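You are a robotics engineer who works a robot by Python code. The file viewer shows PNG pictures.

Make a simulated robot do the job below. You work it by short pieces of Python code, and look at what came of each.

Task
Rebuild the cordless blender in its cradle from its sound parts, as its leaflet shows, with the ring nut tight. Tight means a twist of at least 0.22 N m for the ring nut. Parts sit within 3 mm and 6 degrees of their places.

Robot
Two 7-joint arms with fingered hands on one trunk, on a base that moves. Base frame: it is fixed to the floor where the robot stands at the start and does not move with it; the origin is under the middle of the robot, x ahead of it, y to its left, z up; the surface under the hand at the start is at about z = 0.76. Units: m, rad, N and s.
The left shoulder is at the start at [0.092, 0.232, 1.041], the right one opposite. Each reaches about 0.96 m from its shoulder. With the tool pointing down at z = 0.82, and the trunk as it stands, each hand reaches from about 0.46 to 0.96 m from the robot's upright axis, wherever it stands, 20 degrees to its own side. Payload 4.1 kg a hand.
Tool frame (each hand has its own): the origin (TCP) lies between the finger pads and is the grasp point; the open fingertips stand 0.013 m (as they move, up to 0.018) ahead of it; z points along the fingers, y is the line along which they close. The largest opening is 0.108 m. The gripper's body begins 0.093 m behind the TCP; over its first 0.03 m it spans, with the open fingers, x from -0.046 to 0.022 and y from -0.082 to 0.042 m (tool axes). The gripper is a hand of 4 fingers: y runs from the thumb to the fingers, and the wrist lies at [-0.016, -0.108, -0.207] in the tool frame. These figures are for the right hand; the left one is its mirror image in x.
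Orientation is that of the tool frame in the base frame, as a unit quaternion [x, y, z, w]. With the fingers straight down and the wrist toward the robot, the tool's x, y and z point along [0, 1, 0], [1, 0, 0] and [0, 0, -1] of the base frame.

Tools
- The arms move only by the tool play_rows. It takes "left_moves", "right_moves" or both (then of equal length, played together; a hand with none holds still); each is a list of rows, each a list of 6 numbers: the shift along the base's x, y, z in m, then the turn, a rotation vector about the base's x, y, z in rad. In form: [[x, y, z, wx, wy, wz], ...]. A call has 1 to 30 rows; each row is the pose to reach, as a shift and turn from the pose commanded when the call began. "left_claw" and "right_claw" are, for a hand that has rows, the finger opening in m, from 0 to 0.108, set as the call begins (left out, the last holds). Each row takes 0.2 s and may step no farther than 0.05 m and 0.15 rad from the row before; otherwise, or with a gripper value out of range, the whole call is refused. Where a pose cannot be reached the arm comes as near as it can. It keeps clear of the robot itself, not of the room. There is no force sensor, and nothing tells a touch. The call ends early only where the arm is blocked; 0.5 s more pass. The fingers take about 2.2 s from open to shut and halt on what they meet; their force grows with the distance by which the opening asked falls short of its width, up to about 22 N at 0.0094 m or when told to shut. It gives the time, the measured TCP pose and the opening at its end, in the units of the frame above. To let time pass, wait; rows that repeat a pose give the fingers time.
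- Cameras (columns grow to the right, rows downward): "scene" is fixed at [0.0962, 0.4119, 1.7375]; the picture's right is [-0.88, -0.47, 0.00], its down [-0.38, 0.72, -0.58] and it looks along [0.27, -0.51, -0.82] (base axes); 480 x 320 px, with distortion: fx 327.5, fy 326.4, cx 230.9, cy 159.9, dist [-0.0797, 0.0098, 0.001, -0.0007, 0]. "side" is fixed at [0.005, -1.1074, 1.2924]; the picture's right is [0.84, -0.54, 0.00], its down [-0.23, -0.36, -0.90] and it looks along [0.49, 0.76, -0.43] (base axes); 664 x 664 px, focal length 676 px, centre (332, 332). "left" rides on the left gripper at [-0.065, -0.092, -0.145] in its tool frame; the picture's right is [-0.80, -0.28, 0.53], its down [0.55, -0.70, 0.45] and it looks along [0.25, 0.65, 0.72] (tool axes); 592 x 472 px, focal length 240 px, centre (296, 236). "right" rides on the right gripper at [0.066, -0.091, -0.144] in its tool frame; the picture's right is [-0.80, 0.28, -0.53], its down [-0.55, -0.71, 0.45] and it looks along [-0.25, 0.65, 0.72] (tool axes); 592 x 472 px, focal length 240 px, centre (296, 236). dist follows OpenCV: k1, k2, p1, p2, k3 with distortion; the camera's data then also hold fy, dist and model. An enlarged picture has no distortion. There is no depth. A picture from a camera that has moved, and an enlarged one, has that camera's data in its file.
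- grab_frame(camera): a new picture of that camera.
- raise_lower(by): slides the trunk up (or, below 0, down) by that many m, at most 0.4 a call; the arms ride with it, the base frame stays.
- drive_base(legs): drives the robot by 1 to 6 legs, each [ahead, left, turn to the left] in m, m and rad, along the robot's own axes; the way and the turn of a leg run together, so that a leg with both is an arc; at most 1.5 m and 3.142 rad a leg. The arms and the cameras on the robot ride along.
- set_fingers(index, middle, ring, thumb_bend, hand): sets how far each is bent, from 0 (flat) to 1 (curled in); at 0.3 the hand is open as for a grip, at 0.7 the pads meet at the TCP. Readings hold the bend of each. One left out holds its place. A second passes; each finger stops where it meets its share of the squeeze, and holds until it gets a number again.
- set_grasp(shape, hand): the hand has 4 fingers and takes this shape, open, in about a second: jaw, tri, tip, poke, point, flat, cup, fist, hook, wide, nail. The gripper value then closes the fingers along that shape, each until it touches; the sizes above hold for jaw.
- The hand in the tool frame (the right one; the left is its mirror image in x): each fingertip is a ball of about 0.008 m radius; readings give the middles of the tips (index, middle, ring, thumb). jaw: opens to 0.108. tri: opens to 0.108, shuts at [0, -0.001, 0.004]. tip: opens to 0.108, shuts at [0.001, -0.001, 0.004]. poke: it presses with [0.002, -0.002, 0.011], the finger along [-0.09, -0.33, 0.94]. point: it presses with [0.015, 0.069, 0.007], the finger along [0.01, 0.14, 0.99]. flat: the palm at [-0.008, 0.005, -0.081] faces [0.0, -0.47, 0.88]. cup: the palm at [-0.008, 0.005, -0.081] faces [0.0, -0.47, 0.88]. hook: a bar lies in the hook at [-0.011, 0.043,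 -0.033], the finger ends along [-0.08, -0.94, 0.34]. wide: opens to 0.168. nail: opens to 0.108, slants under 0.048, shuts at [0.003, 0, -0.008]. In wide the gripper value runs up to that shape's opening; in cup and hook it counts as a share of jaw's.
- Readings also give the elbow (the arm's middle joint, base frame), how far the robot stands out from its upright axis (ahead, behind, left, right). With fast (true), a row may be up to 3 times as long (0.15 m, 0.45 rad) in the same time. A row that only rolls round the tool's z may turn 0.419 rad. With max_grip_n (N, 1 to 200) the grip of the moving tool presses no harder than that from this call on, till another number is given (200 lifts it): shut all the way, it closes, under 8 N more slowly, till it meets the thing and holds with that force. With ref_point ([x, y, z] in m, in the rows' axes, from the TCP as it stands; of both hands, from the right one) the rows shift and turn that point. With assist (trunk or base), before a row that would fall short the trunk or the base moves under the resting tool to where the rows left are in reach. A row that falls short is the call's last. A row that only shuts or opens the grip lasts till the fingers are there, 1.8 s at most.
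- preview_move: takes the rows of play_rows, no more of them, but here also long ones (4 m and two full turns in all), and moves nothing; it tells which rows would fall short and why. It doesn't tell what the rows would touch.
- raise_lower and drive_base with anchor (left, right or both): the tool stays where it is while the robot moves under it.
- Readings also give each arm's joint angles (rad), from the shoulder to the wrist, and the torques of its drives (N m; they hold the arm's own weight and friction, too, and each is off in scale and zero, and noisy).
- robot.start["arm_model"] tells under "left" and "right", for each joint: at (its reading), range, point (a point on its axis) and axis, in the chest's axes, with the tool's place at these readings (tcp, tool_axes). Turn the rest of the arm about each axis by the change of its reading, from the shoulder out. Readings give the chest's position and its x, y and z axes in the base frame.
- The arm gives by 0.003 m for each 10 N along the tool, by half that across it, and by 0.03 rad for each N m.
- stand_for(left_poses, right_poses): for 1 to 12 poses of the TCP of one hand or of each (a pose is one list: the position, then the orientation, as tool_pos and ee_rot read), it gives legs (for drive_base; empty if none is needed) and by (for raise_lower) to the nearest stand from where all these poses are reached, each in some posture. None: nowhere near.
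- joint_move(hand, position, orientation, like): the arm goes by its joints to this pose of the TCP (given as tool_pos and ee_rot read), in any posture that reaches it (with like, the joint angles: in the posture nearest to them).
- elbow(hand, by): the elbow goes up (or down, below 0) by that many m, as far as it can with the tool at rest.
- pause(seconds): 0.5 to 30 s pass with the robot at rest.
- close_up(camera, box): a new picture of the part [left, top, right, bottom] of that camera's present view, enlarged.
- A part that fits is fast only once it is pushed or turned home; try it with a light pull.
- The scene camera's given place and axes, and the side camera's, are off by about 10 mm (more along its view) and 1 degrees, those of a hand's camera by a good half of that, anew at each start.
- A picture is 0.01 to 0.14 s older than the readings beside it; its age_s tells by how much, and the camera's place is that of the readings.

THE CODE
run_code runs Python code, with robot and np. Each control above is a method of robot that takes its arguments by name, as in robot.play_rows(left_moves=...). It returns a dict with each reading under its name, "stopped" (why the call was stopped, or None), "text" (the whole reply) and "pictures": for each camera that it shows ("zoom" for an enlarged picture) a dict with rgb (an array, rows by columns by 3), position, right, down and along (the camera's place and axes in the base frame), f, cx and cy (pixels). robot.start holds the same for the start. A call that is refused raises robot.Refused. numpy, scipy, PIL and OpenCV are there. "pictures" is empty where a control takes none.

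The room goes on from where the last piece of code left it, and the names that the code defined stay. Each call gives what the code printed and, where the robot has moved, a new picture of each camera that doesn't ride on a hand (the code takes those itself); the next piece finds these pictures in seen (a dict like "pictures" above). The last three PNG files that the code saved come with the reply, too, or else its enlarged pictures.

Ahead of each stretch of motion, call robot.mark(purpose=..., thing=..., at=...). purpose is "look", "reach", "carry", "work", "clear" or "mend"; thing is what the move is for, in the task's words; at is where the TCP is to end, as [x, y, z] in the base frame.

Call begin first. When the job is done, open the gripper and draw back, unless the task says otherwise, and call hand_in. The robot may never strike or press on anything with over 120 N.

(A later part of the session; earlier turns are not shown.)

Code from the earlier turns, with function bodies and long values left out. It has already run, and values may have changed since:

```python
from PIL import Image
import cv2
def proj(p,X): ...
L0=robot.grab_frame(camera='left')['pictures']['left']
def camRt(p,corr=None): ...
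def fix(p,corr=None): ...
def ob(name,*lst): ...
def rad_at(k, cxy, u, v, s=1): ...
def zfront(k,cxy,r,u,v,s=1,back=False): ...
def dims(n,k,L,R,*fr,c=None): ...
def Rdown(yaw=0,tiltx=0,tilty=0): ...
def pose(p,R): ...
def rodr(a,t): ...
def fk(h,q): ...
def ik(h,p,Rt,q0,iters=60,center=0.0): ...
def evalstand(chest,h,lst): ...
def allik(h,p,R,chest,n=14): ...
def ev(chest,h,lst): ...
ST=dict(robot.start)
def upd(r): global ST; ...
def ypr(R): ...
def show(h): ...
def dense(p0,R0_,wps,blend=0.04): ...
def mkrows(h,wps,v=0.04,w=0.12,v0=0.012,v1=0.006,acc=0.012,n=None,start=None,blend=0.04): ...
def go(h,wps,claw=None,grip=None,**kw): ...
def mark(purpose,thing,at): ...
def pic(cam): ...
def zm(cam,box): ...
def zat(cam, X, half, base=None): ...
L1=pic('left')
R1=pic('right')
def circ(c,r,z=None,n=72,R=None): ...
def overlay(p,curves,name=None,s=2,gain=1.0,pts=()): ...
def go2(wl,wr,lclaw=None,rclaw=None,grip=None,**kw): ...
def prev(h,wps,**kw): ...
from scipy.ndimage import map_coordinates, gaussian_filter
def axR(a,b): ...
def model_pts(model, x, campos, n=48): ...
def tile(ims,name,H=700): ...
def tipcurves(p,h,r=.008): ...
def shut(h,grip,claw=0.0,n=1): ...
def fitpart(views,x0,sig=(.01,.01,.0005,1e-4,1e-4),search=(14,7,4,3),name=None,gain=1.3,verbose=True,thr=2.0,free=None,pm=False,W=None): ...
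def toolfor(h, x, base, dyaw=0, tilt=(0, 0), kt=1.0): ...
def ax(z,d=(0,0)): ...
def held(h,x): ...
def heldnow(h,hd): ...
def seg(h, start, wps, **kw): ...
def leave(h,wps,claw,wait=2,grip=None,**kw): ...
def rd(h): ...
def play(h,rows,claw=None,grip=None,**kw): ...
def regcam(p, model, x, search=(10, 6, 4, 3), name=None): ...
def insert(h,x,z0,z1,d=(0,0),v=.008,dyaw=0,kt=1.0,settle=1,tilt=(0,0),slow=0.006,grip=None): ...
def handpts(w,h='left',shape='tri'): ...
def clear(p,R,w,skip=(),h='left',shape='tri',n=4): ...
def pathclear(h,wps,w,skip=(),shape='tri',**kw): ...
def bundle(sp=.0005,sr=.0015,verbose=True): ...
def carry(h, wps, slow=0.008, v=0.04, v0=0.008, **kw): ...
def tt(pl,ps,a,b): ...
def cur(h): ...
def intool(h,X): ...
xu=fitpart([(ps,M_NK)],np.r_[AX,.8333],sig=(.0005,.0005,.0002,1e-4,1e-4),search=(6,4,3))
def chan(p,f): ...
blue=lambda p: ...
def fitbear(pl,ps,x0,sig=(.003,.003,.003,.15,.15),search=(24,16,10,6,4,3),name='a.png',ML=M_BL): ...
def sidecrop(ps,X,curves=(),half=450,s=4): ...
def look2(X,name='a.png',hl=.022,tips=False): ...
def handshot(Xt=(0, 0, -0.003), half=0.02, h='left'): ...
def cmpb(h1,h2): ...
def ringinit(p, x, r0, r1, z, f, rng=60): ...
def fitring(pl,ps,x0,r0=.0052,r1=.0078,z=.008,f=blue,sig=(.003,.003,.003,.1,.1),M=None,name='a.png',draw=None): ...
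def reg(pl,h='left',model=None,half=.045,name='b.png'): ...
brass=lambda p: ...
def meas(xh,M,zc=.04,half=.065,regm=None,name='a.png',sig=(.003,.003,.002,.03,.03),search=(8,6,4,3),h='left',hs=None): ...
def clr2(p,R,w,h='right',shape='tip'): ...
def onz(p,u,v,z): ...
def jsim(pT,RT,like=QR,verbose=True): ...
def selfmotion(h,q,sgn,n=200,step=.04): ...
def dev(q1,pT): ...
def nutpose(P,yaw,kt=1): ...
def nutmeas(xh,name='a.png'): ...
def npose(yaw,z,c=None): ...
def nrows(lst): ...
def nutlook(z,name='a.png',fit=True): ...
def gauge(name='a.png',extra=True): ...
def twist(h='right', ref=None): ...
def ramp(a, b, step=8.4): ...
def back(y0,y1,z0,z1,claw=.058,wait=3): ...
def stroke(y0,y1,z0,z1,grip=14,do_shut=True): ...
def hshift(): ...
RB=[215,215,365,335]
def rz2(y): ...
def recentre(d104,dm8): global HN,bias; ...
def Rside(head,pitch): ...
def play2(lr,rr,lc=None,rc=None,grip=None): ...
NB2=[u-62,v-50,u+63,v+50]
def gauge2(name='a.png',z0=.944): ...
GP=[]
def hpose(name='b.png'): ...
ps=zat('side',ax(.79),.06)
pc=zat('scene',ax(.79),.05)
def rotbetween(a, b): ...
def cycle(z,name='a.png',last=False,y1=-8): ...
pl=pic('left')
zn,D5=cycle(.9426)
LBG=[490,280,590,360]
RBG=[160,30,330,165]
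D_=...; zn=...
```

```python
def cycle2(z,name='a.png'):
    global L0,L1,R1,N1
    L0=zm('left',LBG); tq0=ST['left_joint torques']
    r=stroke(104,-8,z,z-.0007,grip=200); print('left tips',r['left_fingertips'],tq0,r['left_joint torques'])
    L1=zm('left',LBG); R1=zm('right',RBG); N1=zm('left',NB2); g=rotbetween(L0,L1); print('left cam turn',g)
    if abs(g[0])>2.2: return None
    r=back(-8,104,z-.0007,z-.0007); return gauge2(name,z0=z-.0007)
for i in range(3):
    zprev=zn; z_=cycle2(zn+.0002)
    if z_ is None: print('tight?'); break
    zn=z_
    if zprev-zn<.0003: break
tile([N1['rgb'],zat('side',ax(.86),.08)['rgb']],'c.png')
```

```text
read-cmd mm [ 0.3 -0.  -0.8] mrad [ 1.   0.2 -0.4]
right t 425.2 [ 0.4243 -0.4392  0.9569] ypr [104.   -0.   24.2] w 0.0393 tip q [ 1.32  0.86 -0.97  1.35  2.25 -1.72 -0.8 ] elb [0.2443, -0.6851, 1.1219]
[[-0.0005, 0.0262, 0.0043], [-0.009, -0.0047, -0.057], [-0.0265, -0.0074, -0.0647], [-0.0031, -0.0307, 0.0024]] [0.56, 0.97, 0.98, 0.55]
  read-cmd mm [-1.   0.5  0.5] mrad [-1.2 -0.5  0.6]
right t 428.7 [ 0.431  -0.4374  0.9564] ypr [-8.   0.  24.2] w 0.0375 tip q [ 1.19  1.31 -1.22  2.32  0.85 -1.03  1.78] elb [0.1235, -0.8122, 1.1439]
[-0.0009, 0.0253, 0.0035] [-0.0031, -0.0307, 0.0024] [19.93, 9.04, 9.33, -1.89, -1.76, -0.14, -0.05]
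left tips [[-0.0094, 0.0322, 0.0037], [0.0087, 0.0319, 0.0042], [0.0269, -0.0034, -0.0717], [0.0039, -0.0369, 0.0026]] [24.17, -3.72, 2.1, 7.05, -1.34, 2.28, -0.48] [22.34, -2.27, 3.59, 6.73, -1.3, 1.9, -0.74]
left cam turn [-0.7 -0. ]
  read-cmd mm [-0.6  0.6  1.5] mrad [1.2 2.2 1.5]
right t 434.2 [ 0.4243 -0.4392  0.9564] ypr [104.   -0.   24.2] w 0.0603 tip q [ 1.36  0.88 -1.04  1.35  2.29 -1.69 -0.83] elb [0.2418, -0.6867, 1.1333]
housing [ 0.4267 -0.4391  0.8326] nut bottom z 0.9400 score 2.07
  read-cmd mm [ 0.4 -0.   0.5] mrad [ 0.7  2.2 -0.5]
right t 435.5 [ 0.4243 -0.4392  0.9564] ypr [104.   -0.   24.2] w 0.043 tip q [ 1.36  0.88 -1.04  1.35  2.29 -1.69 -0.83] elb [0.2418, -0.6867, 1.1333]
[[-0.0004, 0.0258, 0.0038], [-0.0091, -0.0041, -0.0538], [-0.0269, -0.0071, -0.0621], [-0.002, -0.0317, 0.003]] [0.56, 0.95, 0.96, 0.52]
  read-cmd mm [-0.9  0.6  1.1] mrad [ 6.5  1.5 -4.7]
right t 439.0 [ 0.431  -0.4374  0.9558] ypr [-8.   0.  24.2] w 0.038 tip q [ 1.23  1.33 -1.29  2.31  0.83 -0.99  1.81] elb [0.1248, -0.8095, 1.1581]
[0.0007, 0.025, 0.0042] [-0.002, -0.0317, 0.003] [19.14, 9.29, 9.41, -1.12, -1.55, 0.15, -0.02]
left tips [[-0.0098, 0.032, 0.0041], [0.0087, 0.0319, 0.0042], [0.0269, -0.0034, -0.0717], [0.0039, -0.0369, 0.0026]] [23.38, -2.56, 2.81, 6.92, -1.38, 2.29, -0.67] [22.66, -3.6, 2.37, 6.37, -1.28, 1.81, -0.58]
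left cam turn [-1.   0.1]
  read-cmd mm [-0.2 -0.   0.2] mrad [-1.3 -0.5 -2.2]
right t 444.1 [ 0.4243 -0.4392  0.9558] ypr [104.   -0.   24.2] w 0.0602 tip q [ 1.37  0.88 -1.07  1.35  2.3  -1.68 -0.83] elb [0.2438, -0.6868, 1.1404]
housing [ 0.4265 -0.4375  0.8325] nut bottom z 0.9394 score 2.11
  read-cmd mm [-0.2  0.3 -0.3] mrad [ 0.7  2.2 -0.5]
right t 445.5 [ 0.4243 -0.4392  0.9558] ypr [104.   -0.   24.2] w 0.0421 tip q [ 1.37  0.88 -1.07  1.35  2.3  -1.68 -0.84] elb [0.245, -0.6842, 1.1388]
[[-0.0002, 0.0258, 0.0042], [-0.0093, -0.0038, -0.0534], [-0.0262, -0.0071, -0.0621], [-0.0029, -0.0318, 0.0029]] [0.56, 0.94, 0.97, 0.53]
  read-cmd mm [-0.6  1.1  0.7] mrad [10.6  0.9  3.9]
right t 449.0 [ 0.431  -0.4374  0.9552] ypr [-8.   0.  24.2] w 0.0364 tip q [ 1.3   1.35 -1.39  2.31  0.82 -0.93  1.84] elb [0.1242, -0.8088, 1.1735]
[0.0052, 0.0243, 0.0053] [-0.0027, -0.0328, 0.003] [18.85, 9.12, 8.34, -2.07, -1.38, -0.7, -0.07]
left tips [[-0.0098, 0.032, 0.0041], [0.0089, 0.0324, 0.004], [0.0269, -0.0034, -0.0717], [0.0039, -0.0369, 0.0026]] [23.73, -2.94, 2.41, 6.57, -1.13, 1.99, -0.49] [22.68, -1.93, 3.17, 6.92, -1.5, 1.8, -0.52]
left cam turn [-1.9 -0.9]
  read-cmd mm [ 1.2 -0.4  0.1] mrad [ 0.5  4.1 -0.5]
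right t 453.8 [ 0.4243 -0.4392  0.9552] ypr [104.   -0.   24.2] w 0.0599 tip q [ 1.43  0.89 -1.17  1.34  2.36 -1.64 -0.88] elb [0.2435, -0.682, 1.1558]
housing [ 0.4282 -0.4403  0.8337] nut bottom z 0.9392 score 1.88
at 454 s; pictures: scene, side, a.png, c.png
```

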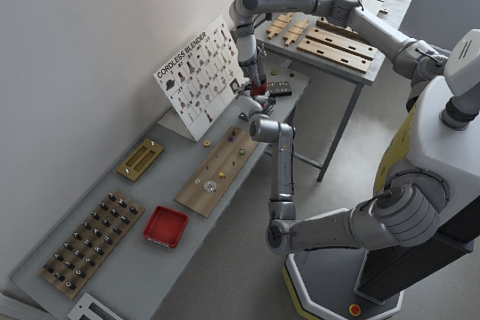

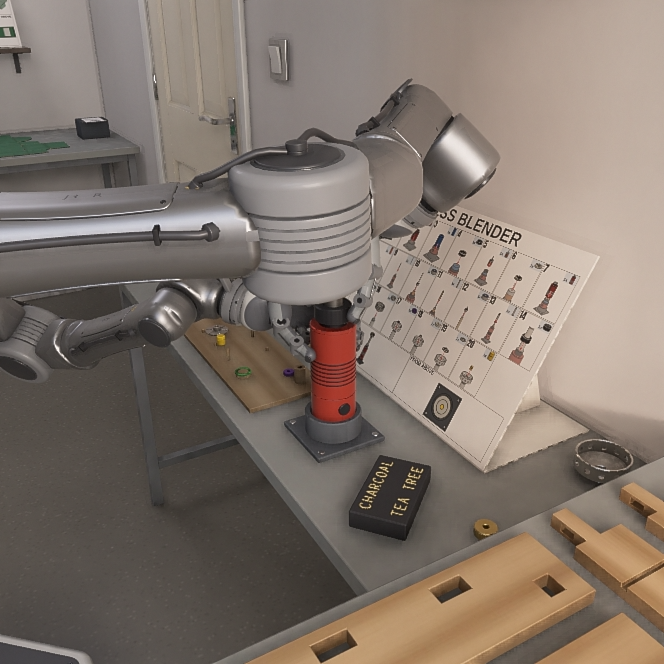

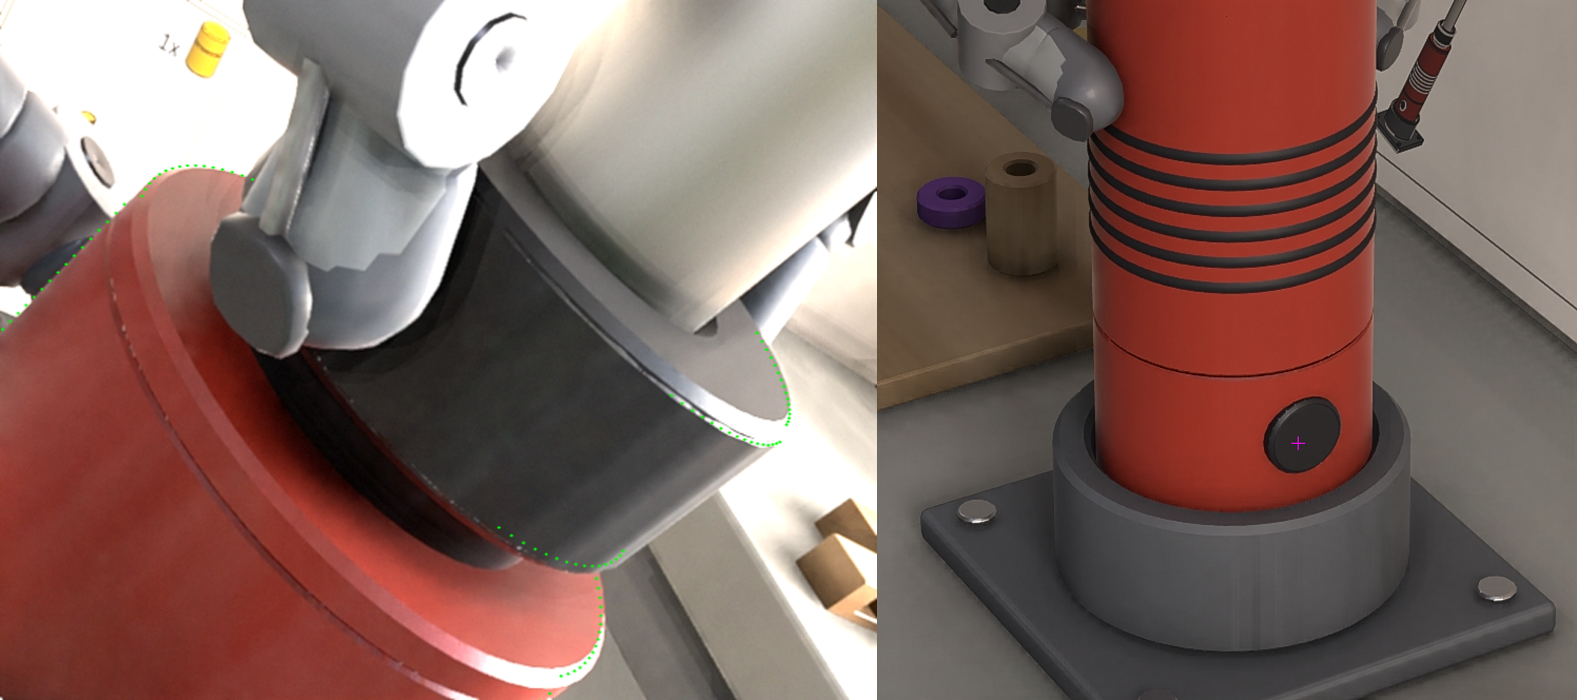

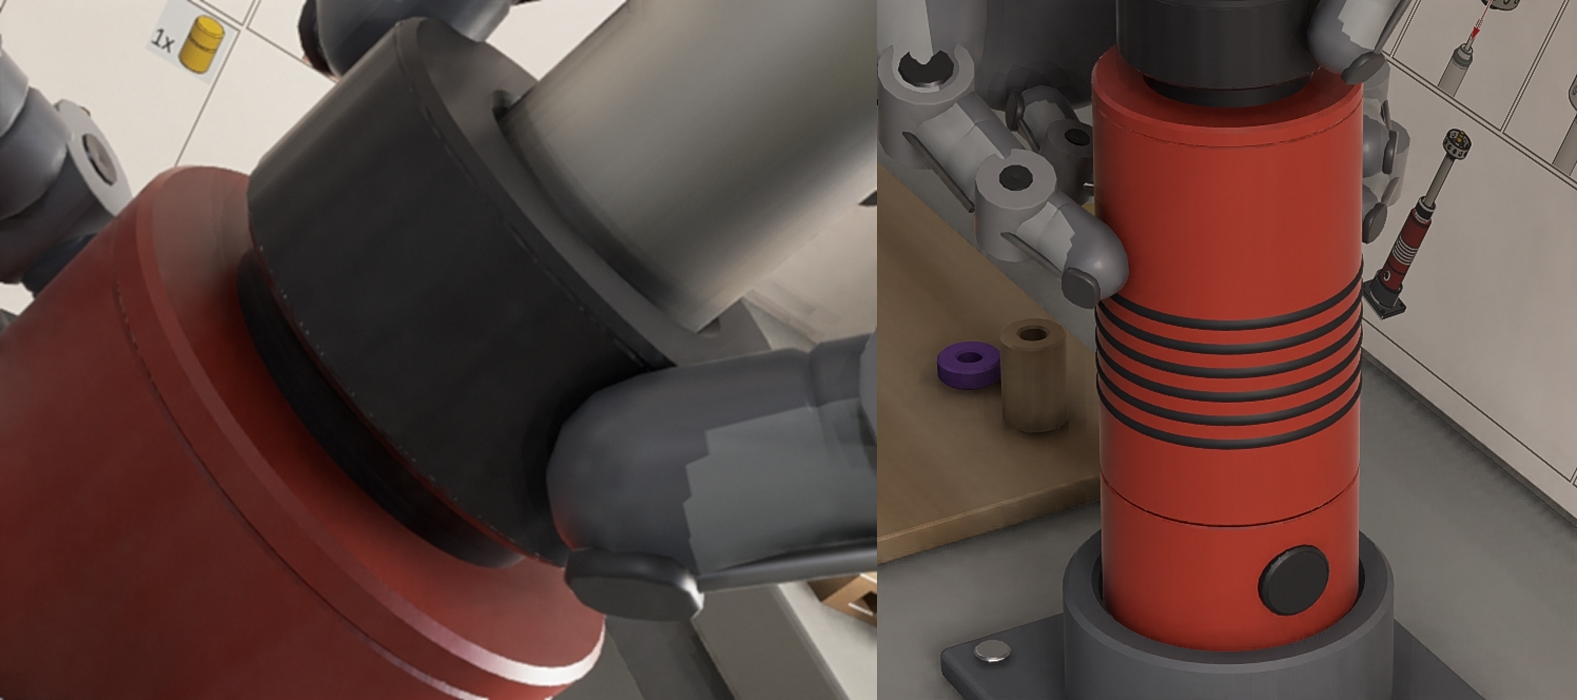

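```python
def edgez(pz,M,y,zs):
    q=fix(pz); g_=gaussian_filter(pz['rgb'].astype(float).mean(2),1); sc=[]
    for z in zs:
        P,T=model_pts(M,np.r_[y[:2],z,0,0],q['position']); a=proj(q,P+[0,0,.0002])-.5; b=proj(q,P-[0,0,.0002])-.5
        sm=lambda X:map_coordinates(g_,[X[:,1],X[:,0]],order=1,mode='nearest')
        sc.append((sm(a)-sm(b)).mean())
    return np.array(sc)
def prof(pz,p0,p1,n=400,w=6):
    g_=pz['rgb'].astype(float); t=np.linspace(0,1,n)[:,None]; d=np.array(p1,float)-p0; nr=np.array([d[1],-d[0]])/np.linalg.norm(d)
    out=0
    for k in range(-w,w+1):
        X=np.array(p0)+t*d+nr*k; out=out+np.stack([map_coordinates(g_[...,c],[X[:,1],X[:,0]],order=1) for c in range(3)],-1)/(2*w+1)
    return out
# line along the front right of the stack, through nut top edge and shoulder edge (zoom px)
p0=np.array([330,470.]); p1=np.array([530,240.])
strips=[np.repeat(prof(p_,p0,p1,900,2)[None],50,0) for p_ in GP[1:]]
Image.fromarray(np.clip(np.vstack(strips)*1.8,0,255).astype(np.uint8)).resize((1800,100*len(strips))).save('a.png')
tile([p_['rgb'][200:472,300:592] for p_ in GP[-4:]],'b.png')
```

```text
at 454 s; pictures: a.png, b.png
```

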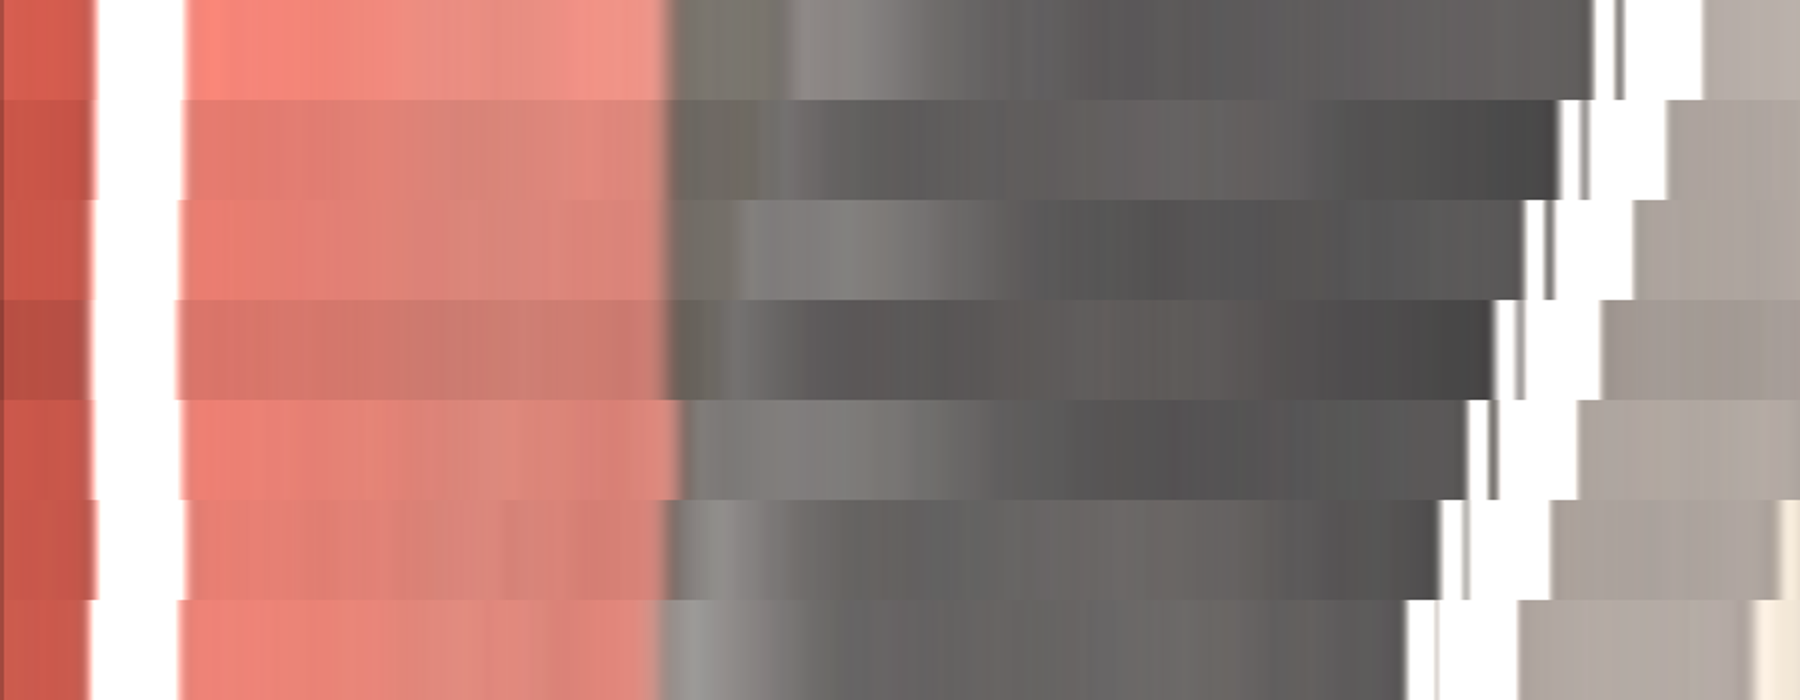

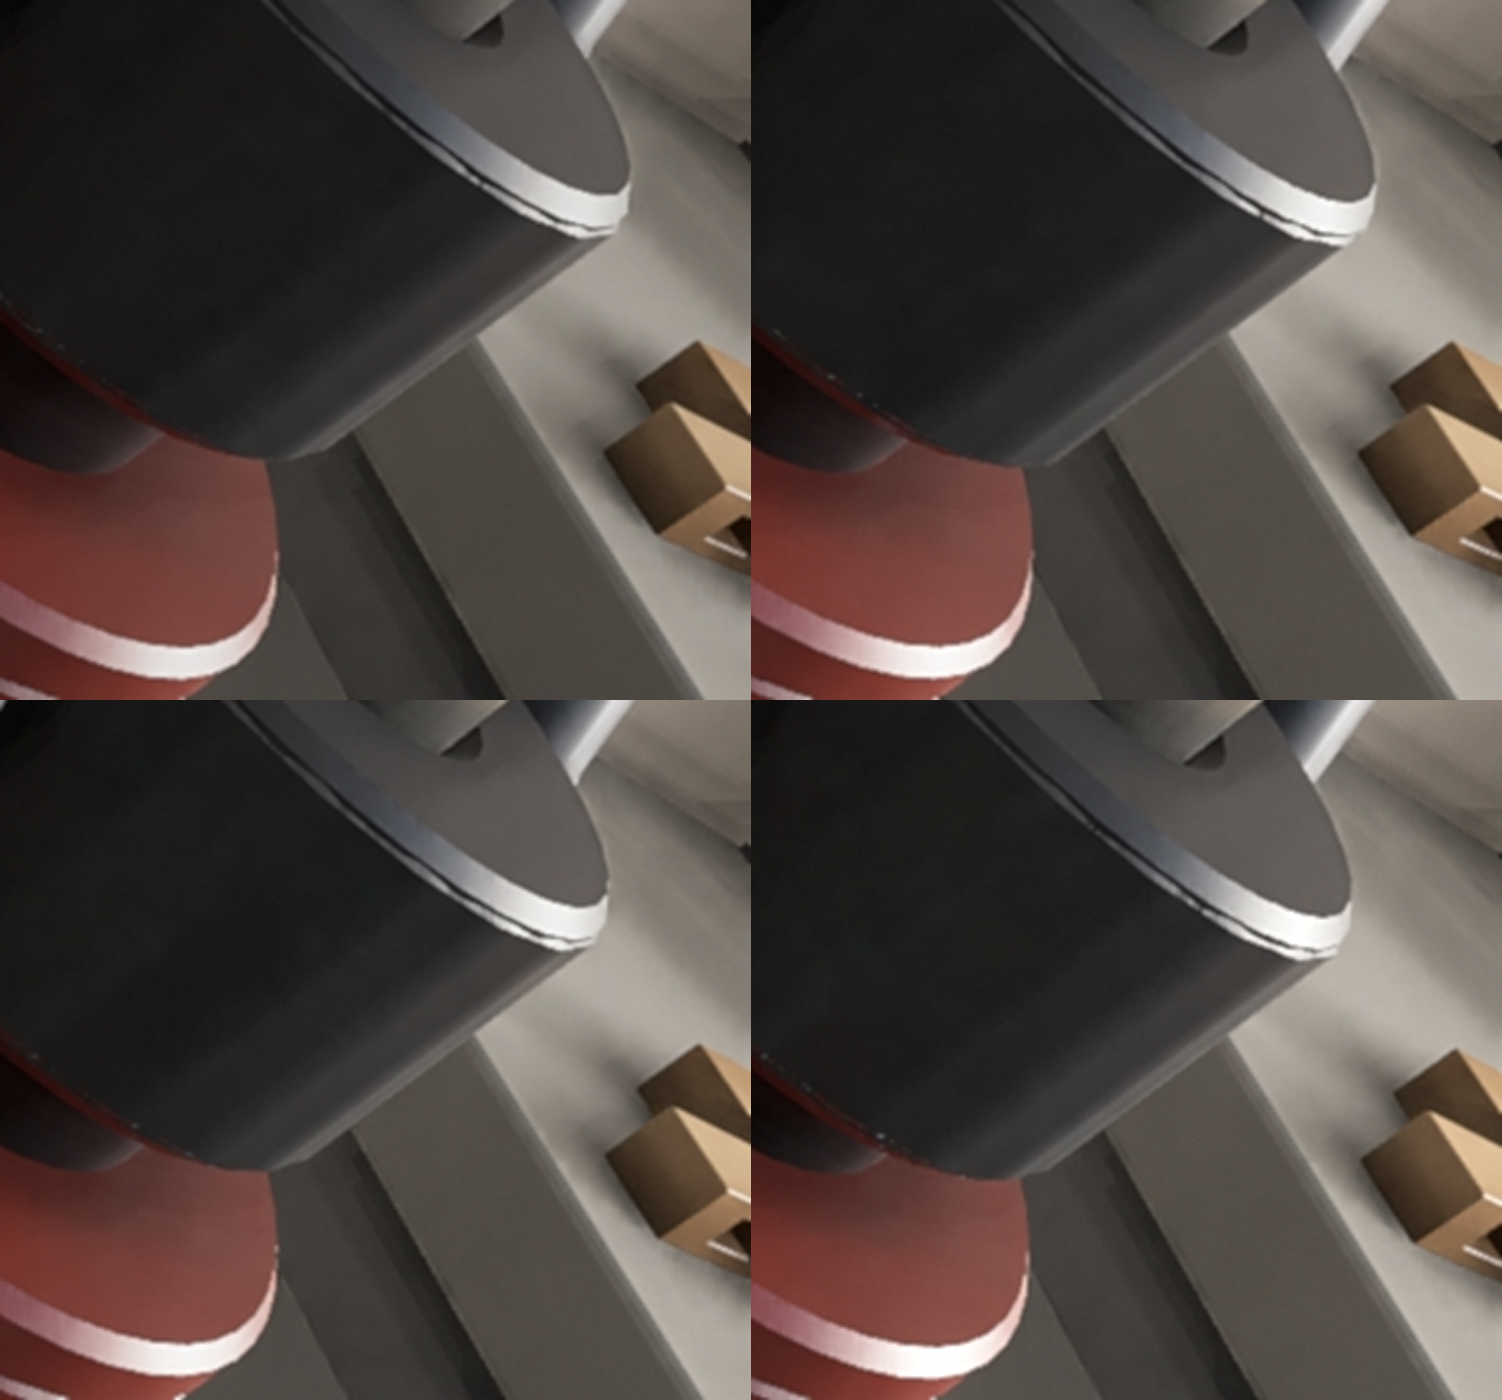

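```python
def nstrip(pics,name='a.png'):
    strips=[np.repeat(prof(p_,np.array([330,470.]),np.array([530,240.]),900,2)[None],50,0) for p_ in pics]
    out=[]
    for s_ in strips:
        v=s_[0].mean(1); d=np.gradient(gaussian_filter(v,2))
        def pk(a,b,sg):
            i=a+np.argmax(sg*d[a:b]); y0,y1,y2=sg*d[i-1:i+2]; return i+.5*(y0-y2)/(y0-2*y1+y2)
        a=pk(75,120,-1); b=pk(720,870,-1); out.append(b-a)
    print('nut top - shoulder (15.3 = one stroke of 112 deg)',np.round(out,1))
    Image.fromarray(np.clip(np.vstack(strips)*1.3,0,255).astype(np.uint8)).resize((1800,100*len(strips))).save(name)
nstrip(GP[1:])
L0=zm('left',LBG); zz=.9392
mark('work','ring nut',npose(70,zz-.0002)[0])
shut('right',200); La=zm('left',LBG); print('after shutting',rotbetween(L0,La)); tq0=(ST['right_joint torques'],ST['left_joint torques'])
ys=np.array([101,95,88,81,75,70.]); r=play('right',nrows([(y_,zz-.0002) for y_ in ys])); show('right')
L1=zm('left',LBG); N1=zm('left',NB2); PR1=pic('right'); print('left cam turn',rotbetween(L0,L1)); print(r['right_fingertips'],r['left_fingertips']); print(tq0,r['right_joint torques'],r['left_joint torques'])
nstrip([GP[-2],GP[-1],N1])
tile([N1['rgb'],zat('side',ax(.88),.08)['rgb'],PR1['rgb'],zat('scene',ax(.94),.03)['rgb']],'c.png')
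```

```text
nut top - shoulder (15.3 = one stroke of 112 deg) [715.6 741.6 682.9 711.9 654.2 682.4 669.7]
  read-cmd mm [ 1.4 -0.4  0.1] mrad [-1.9  3.8 -2. ]
right t 455.3 [ 0.4243 -0.4392  0.9552] ypr [104.   -0.   24.2] w 0.0396 tip q [ 1.43  0.89 -1.17  1.34  2.36 -1.64 -0.87] elb [0.2445, -0.683, 1.156]
[[-0.0001, 0.0253, 0.0047], [-0.0085, -0.0043, -0.0572], [-0.027, -0.0066, -0.0653], [-0.0028, -0.0303, 0.0031]] [0.56, 0.96, 0.98, 0.55]
after shutting [-0.1 -0. ]
  read-cmd mm [-1.7  0.6  1.5] mrad [-3.7 -0.7  6.7]
right t 457.0 [ 0.4258 -0.4372  0.9553] ypr [70.   0.  24.2] w 0.0379 tip q [ 1.37  1.13 -1.19  1.65  2.29 -1.16 -0.4 ] elb [0.1891, -0.7537, 1.1658]
left cam turn [-7.6 -0.6]
[[0.0019, 0.0243, 0.0038], [-0.009, -0.0037, -0.0643], [-0.0271, -0.0038, -0.0712], [-0.0027, -0.0299, 0.0033]] [[-0.0098, 0.0327, 0.0051], [0.0093, 0.0328, 0.0048], [0.0269, -0.0034, -0.0717], [0.0039, -0.0369, 0.0026]]
([28.12, 8.38, 9.15, -0.35, 0.27, -0.12, 0.03], [22.89, -2.94, 2.64, 6.35, -1.63, 2.01, -0.48]) [25.15, 9.26, 11.03, -3.05, -0.9, 1.2, 0.14] [23.27, -2.96, 1.45, 6.72, -1.36, 1.81, -0.47]
nut top - shoulder (15.3 = one stroke of 112 deg) [682.4 669.7 667.5]
at 457 s; pictures: scene, side, a.png, c.png
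```

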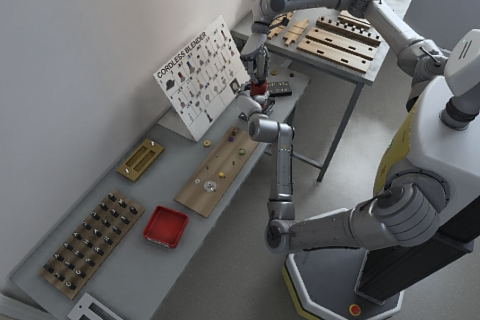

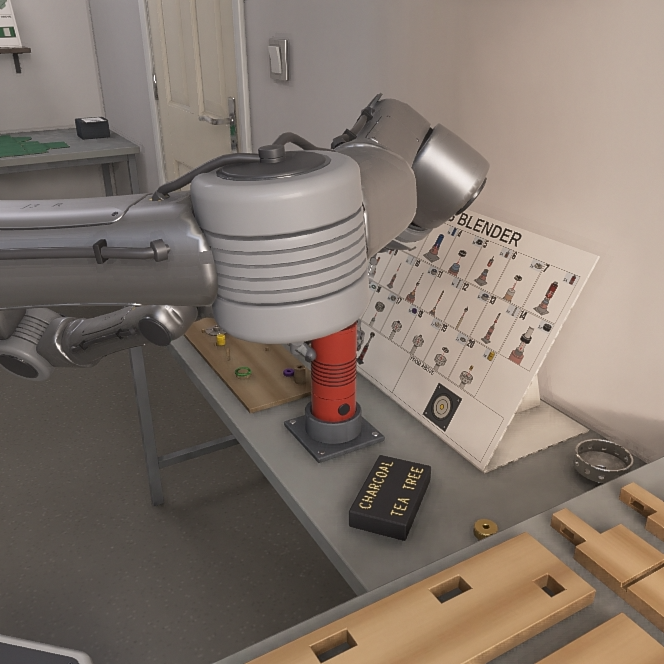

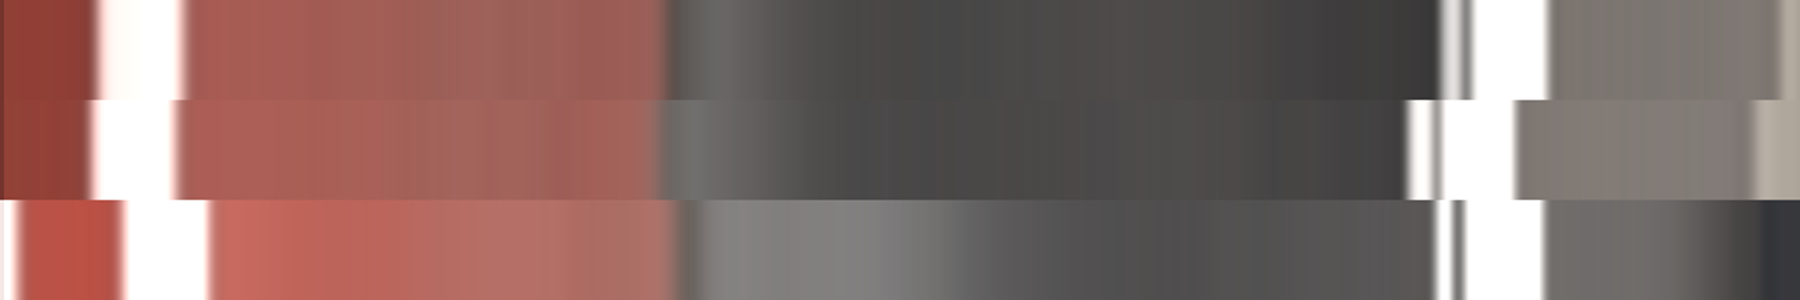

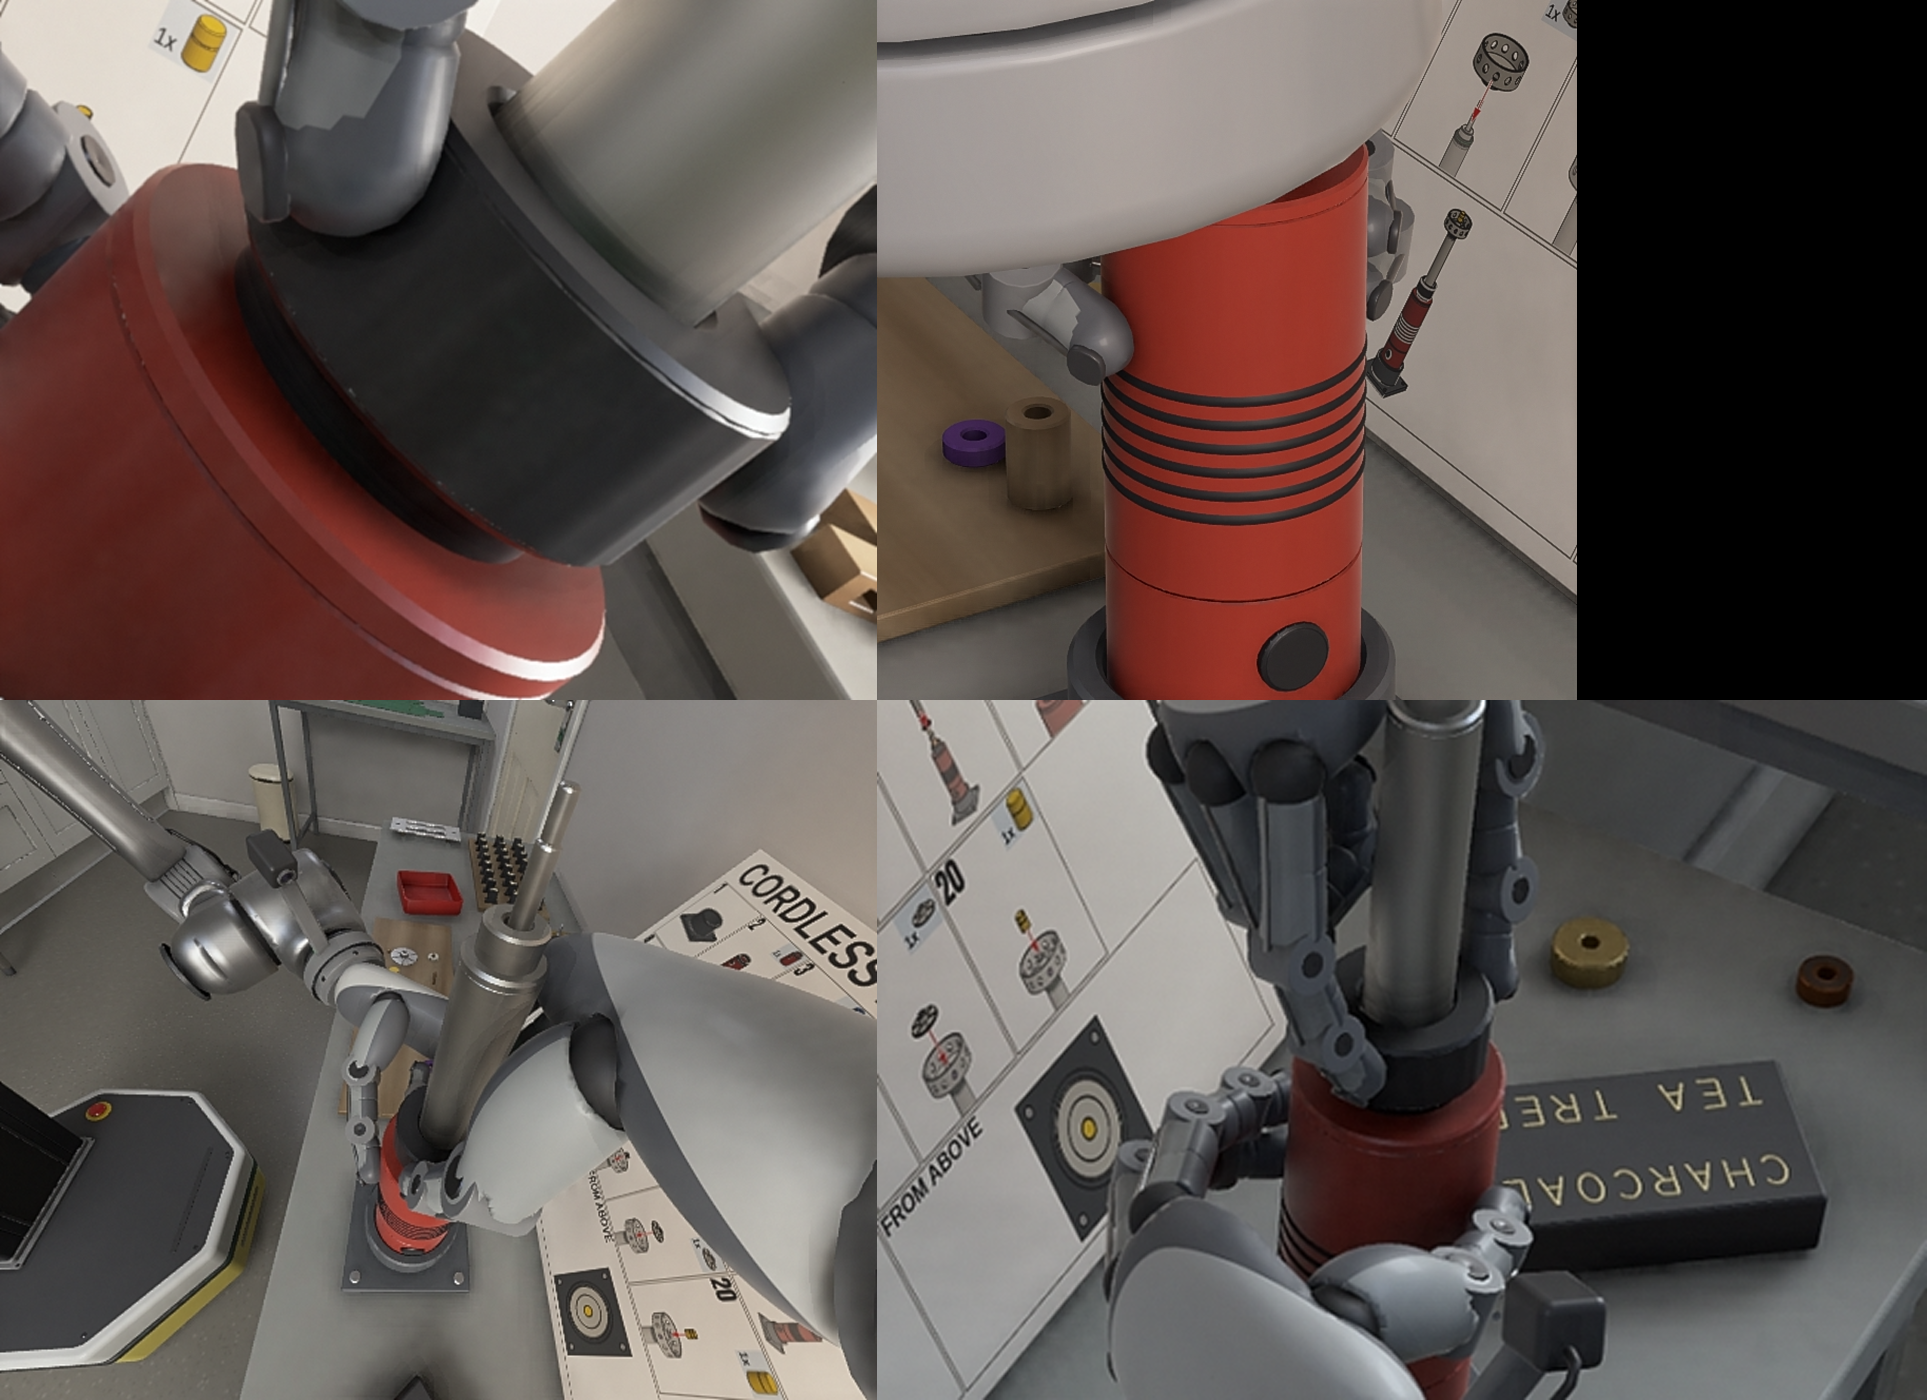

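```python
mark('work','ring nut',npose(48,zz-.0002)[0])
ys=np.array([67,62,57,52,48.]); r=play('right',nrows([(y_,zz-.0002) for y_ in ys])); show('right')
L2=zm('left',LBG); N2=zm('left',NB2); RBG2=[10,10,210,170]; R2=zm('right',RBG2); print('left cam turn',rotbetween(L0,L2)); print(r['right_fingertips'],r['left_fingertips']); print(r['right_joint torques'],r['left_joint torques'])
nstrip([GP[-2],GP[-1],N1,N2])
tile([N2['rgb'],zat('side',ax(.88),.08)['rgb'],R2['rgb'],zat('scene',ax(.94),.03)['rgb']],'c.png')
```

```text
read-cmd mm [-1.2  1.8  2.3] mrad [ 8.8 11.8 10.7]
right t 458.5 [ 0.4272 -0.4365  0.9553] ypr [48.   0.  24.2] w 0.0286 tip q [ 1.42  1.26 -1.31  1.87  2.14 -0.83  0.02] elb [0.1523, -0.7833, 1.1914]
left cam turn [-8.6 -1.5]
[[0.0013, 0.0283, 0.0064], [-0.0102, -0.0057, -0.0571], [-0.0277, -0.0079, -0.0603], [-0.0032, -0.0328, 0.0041]] [[-0.0107, 0.0333, 0.0035], [0.0081, 0.0329, 0.0035], [0.0269, -0.0034, -0.0717], [0.0029, -0.0354, 0.0035]]
[20.07, 7.53, 7.67, -3.28, -1.74, 0.79, -0.55] [22.94, -3.62, 2.22, 7.49, -1.06, 2.13, -0.52]
nut top - shoulder (15.3 = one stroke of 112 deg) [682.4 669.7 667.5 663.3]
at 458 s; pictures: scene, side, a.png, c.png
```

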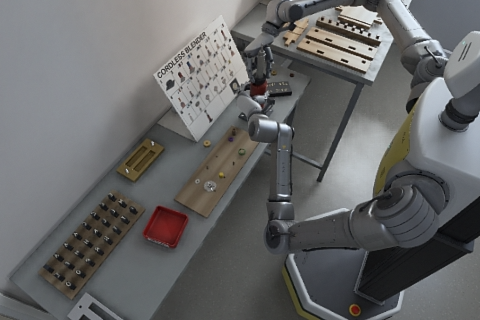

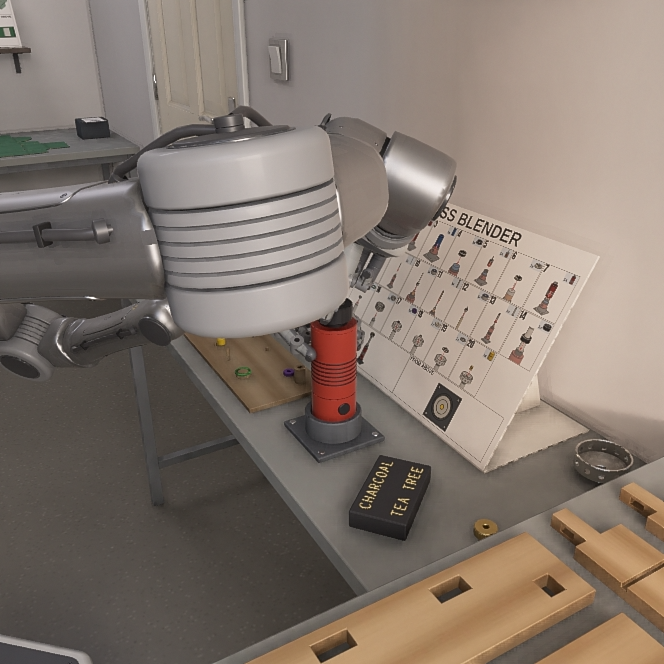

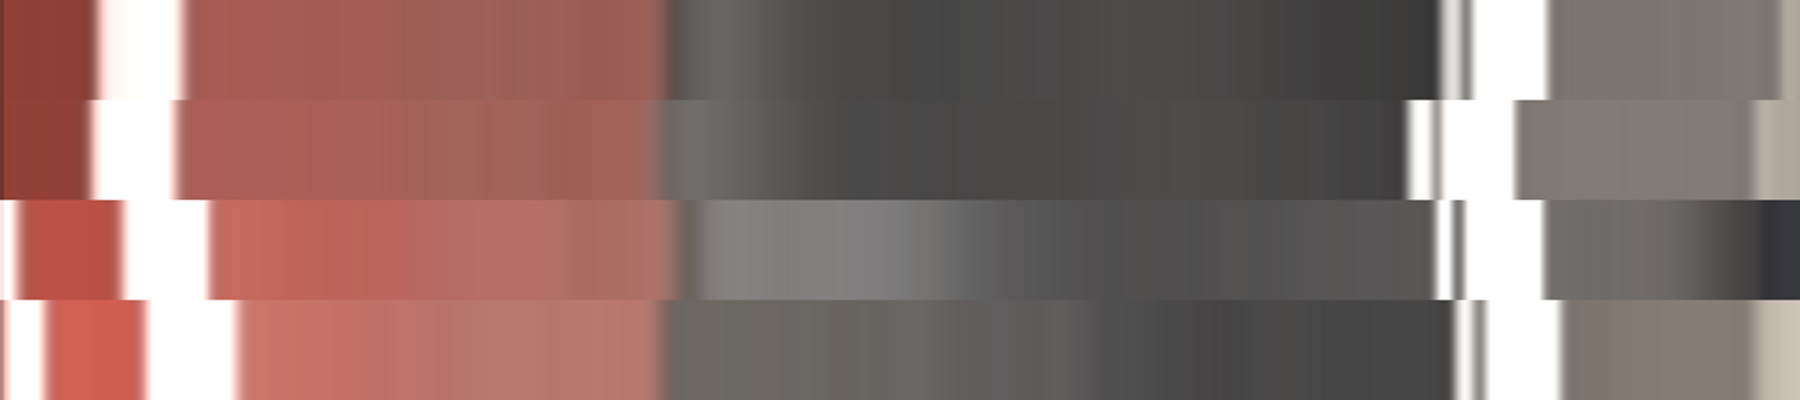

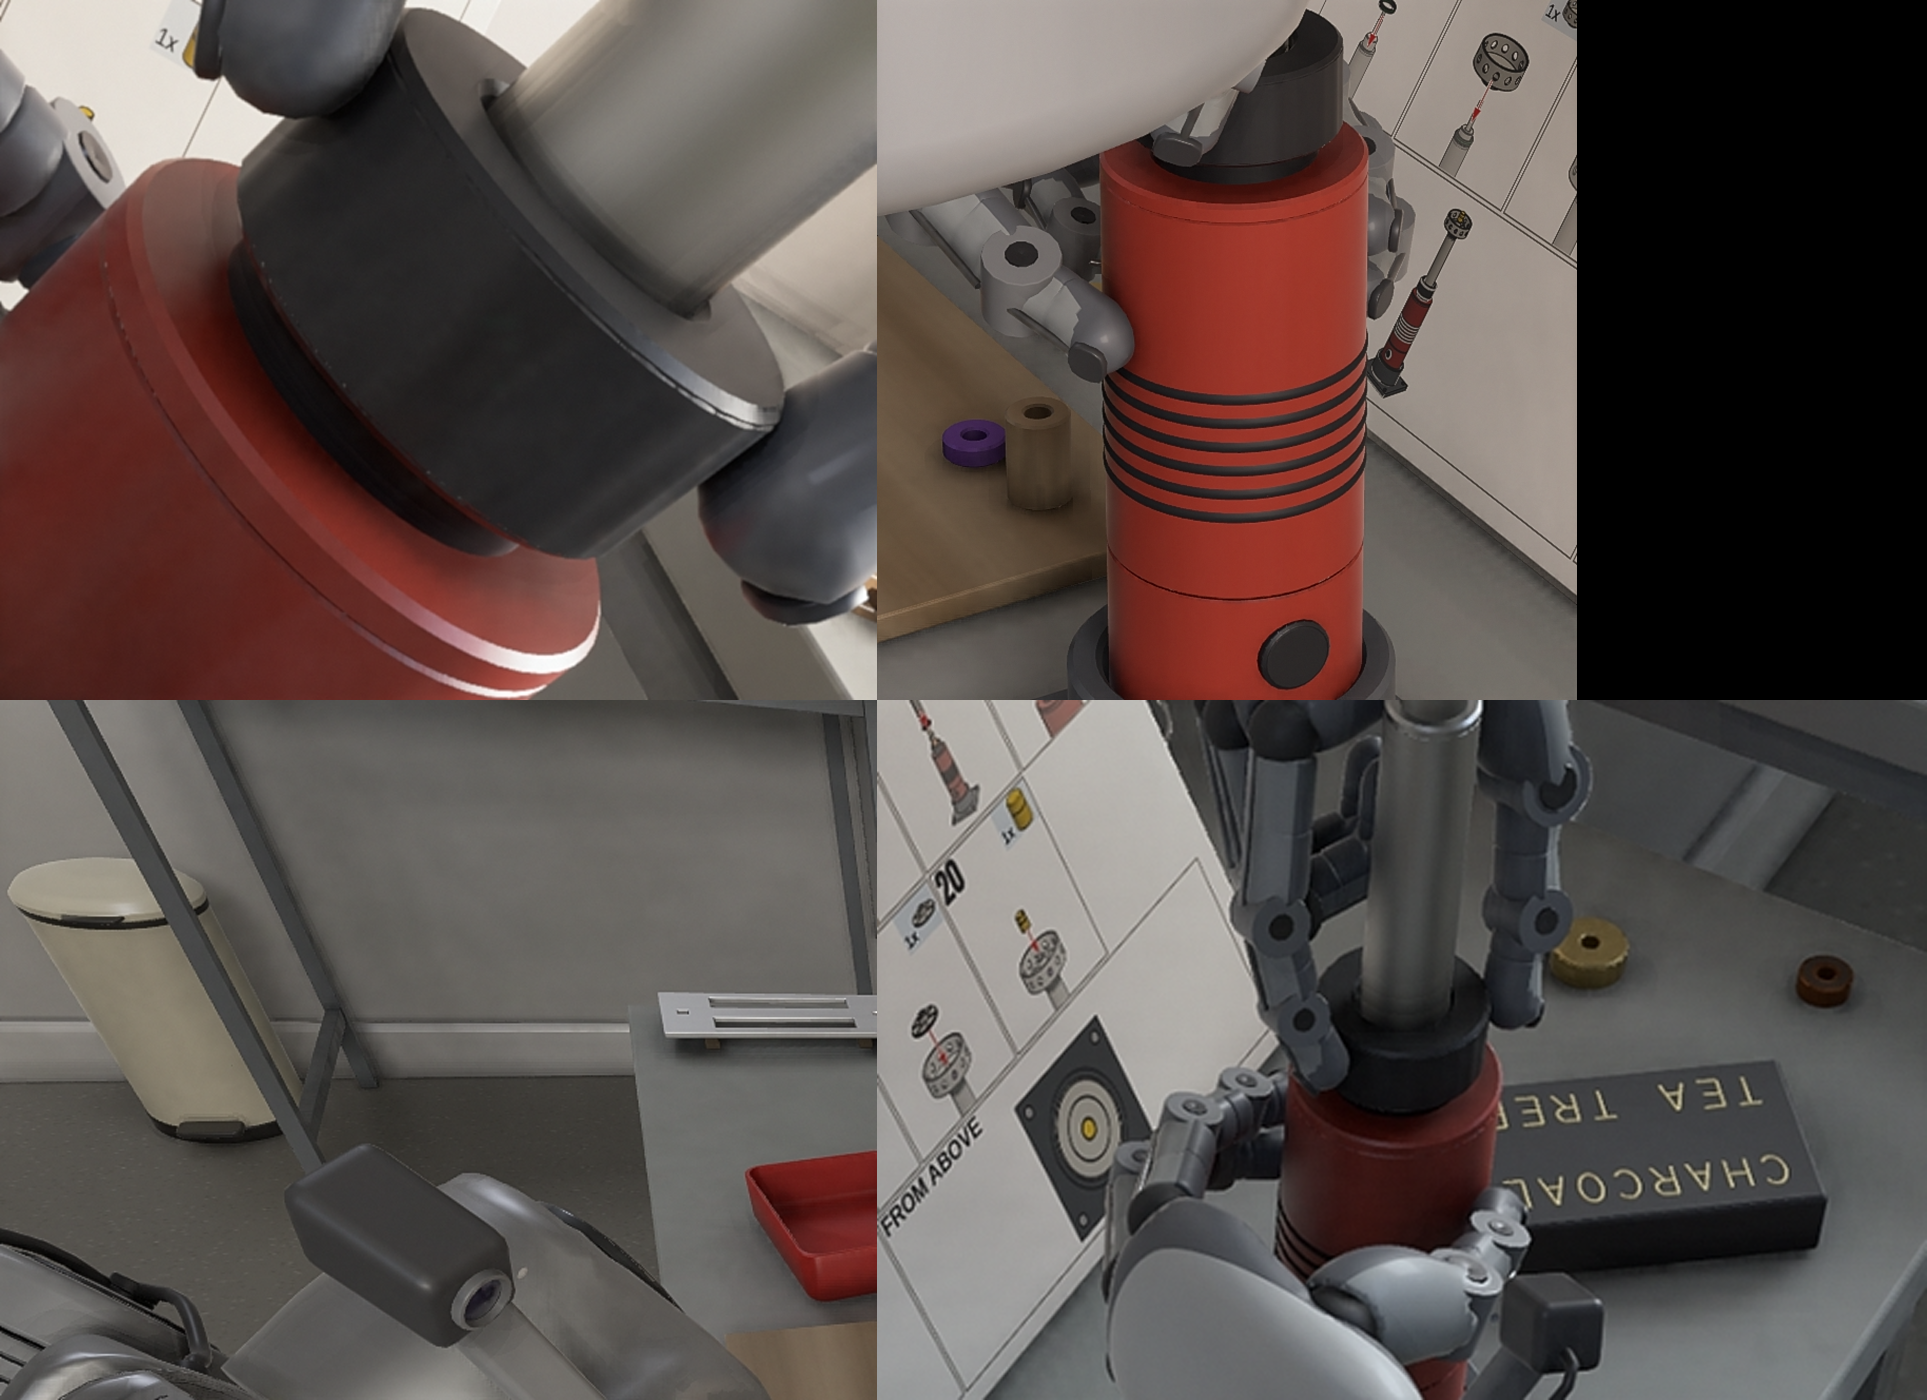

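```python
PRf=pic('right'); PLf=pic('left')
mark('clear','ring nut',cur('right')[0]); r=play('right',[[0]*6],claw=.062); show('right')
L3=zm('left',LBG); N3=zm('left',NB2); R3=zm('right',RBG2); PRg=pic('right'); PLg=pic('left')
print('left loaded vs free',rotbetween(L3,L2),'start vs free',rotbetween(L3,L0))
def crop(p,x0,y0,x1,y1):
    q=dict(p); m=np.zeros(p['rgb'].shape[:2],bool); im=p['rgb'].copy(); q['rgb']=np.ascontiguousarray(im[y0:y1,x0:x1]); q['cx']=p['cx']-x0; q['cy']=p['cy']-y0; return q
print('right loaded vs free',rotbetween(crop(R3,0,0,420,300),crop(R2,0,0,420,300)))
print(r['right_joint torques'],r['left_joint torques'])
nstrip([GP[-2],GP[-1],N1,N2,N3])
tile([N3['rgb'],zat('side',ax(.88),.08)['rgb'],R3['rgb'],zat('scene',ax(.94),.03)['rgb']],'c.png')
```

```text
read-cmd mm [ 0.4 -1.4  0.5] mrad [0.1 0.5 0.9]
right t 459.8 [ 0.4272 -0.4365  0.9553] ypr [48.   0.  24.2] w 0.0642 tip q [ 1.42  1.27 -1.32  1.88  2.11 -0.81  0.04] elb [0.1518, -0.7856, 1.1926]
left loaded vs free [-8.3 -1.6] start vs free [ 0.2 -0.1]
right loaded vs free [13.3 11.5]
[22.56, 7.38, 10.09, -1.66, -0.44, 0.69, -0.01] [23.5, -4.41, 2.04, 6.52, -1.37, 2.09, -0.62]
nut top - shoulder (15.3 = one stroke of 112 deg) [682.4 669.7 667.5 663.3 667.9]
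at 460 s; pictures: scene, side, a.png, c.png
```

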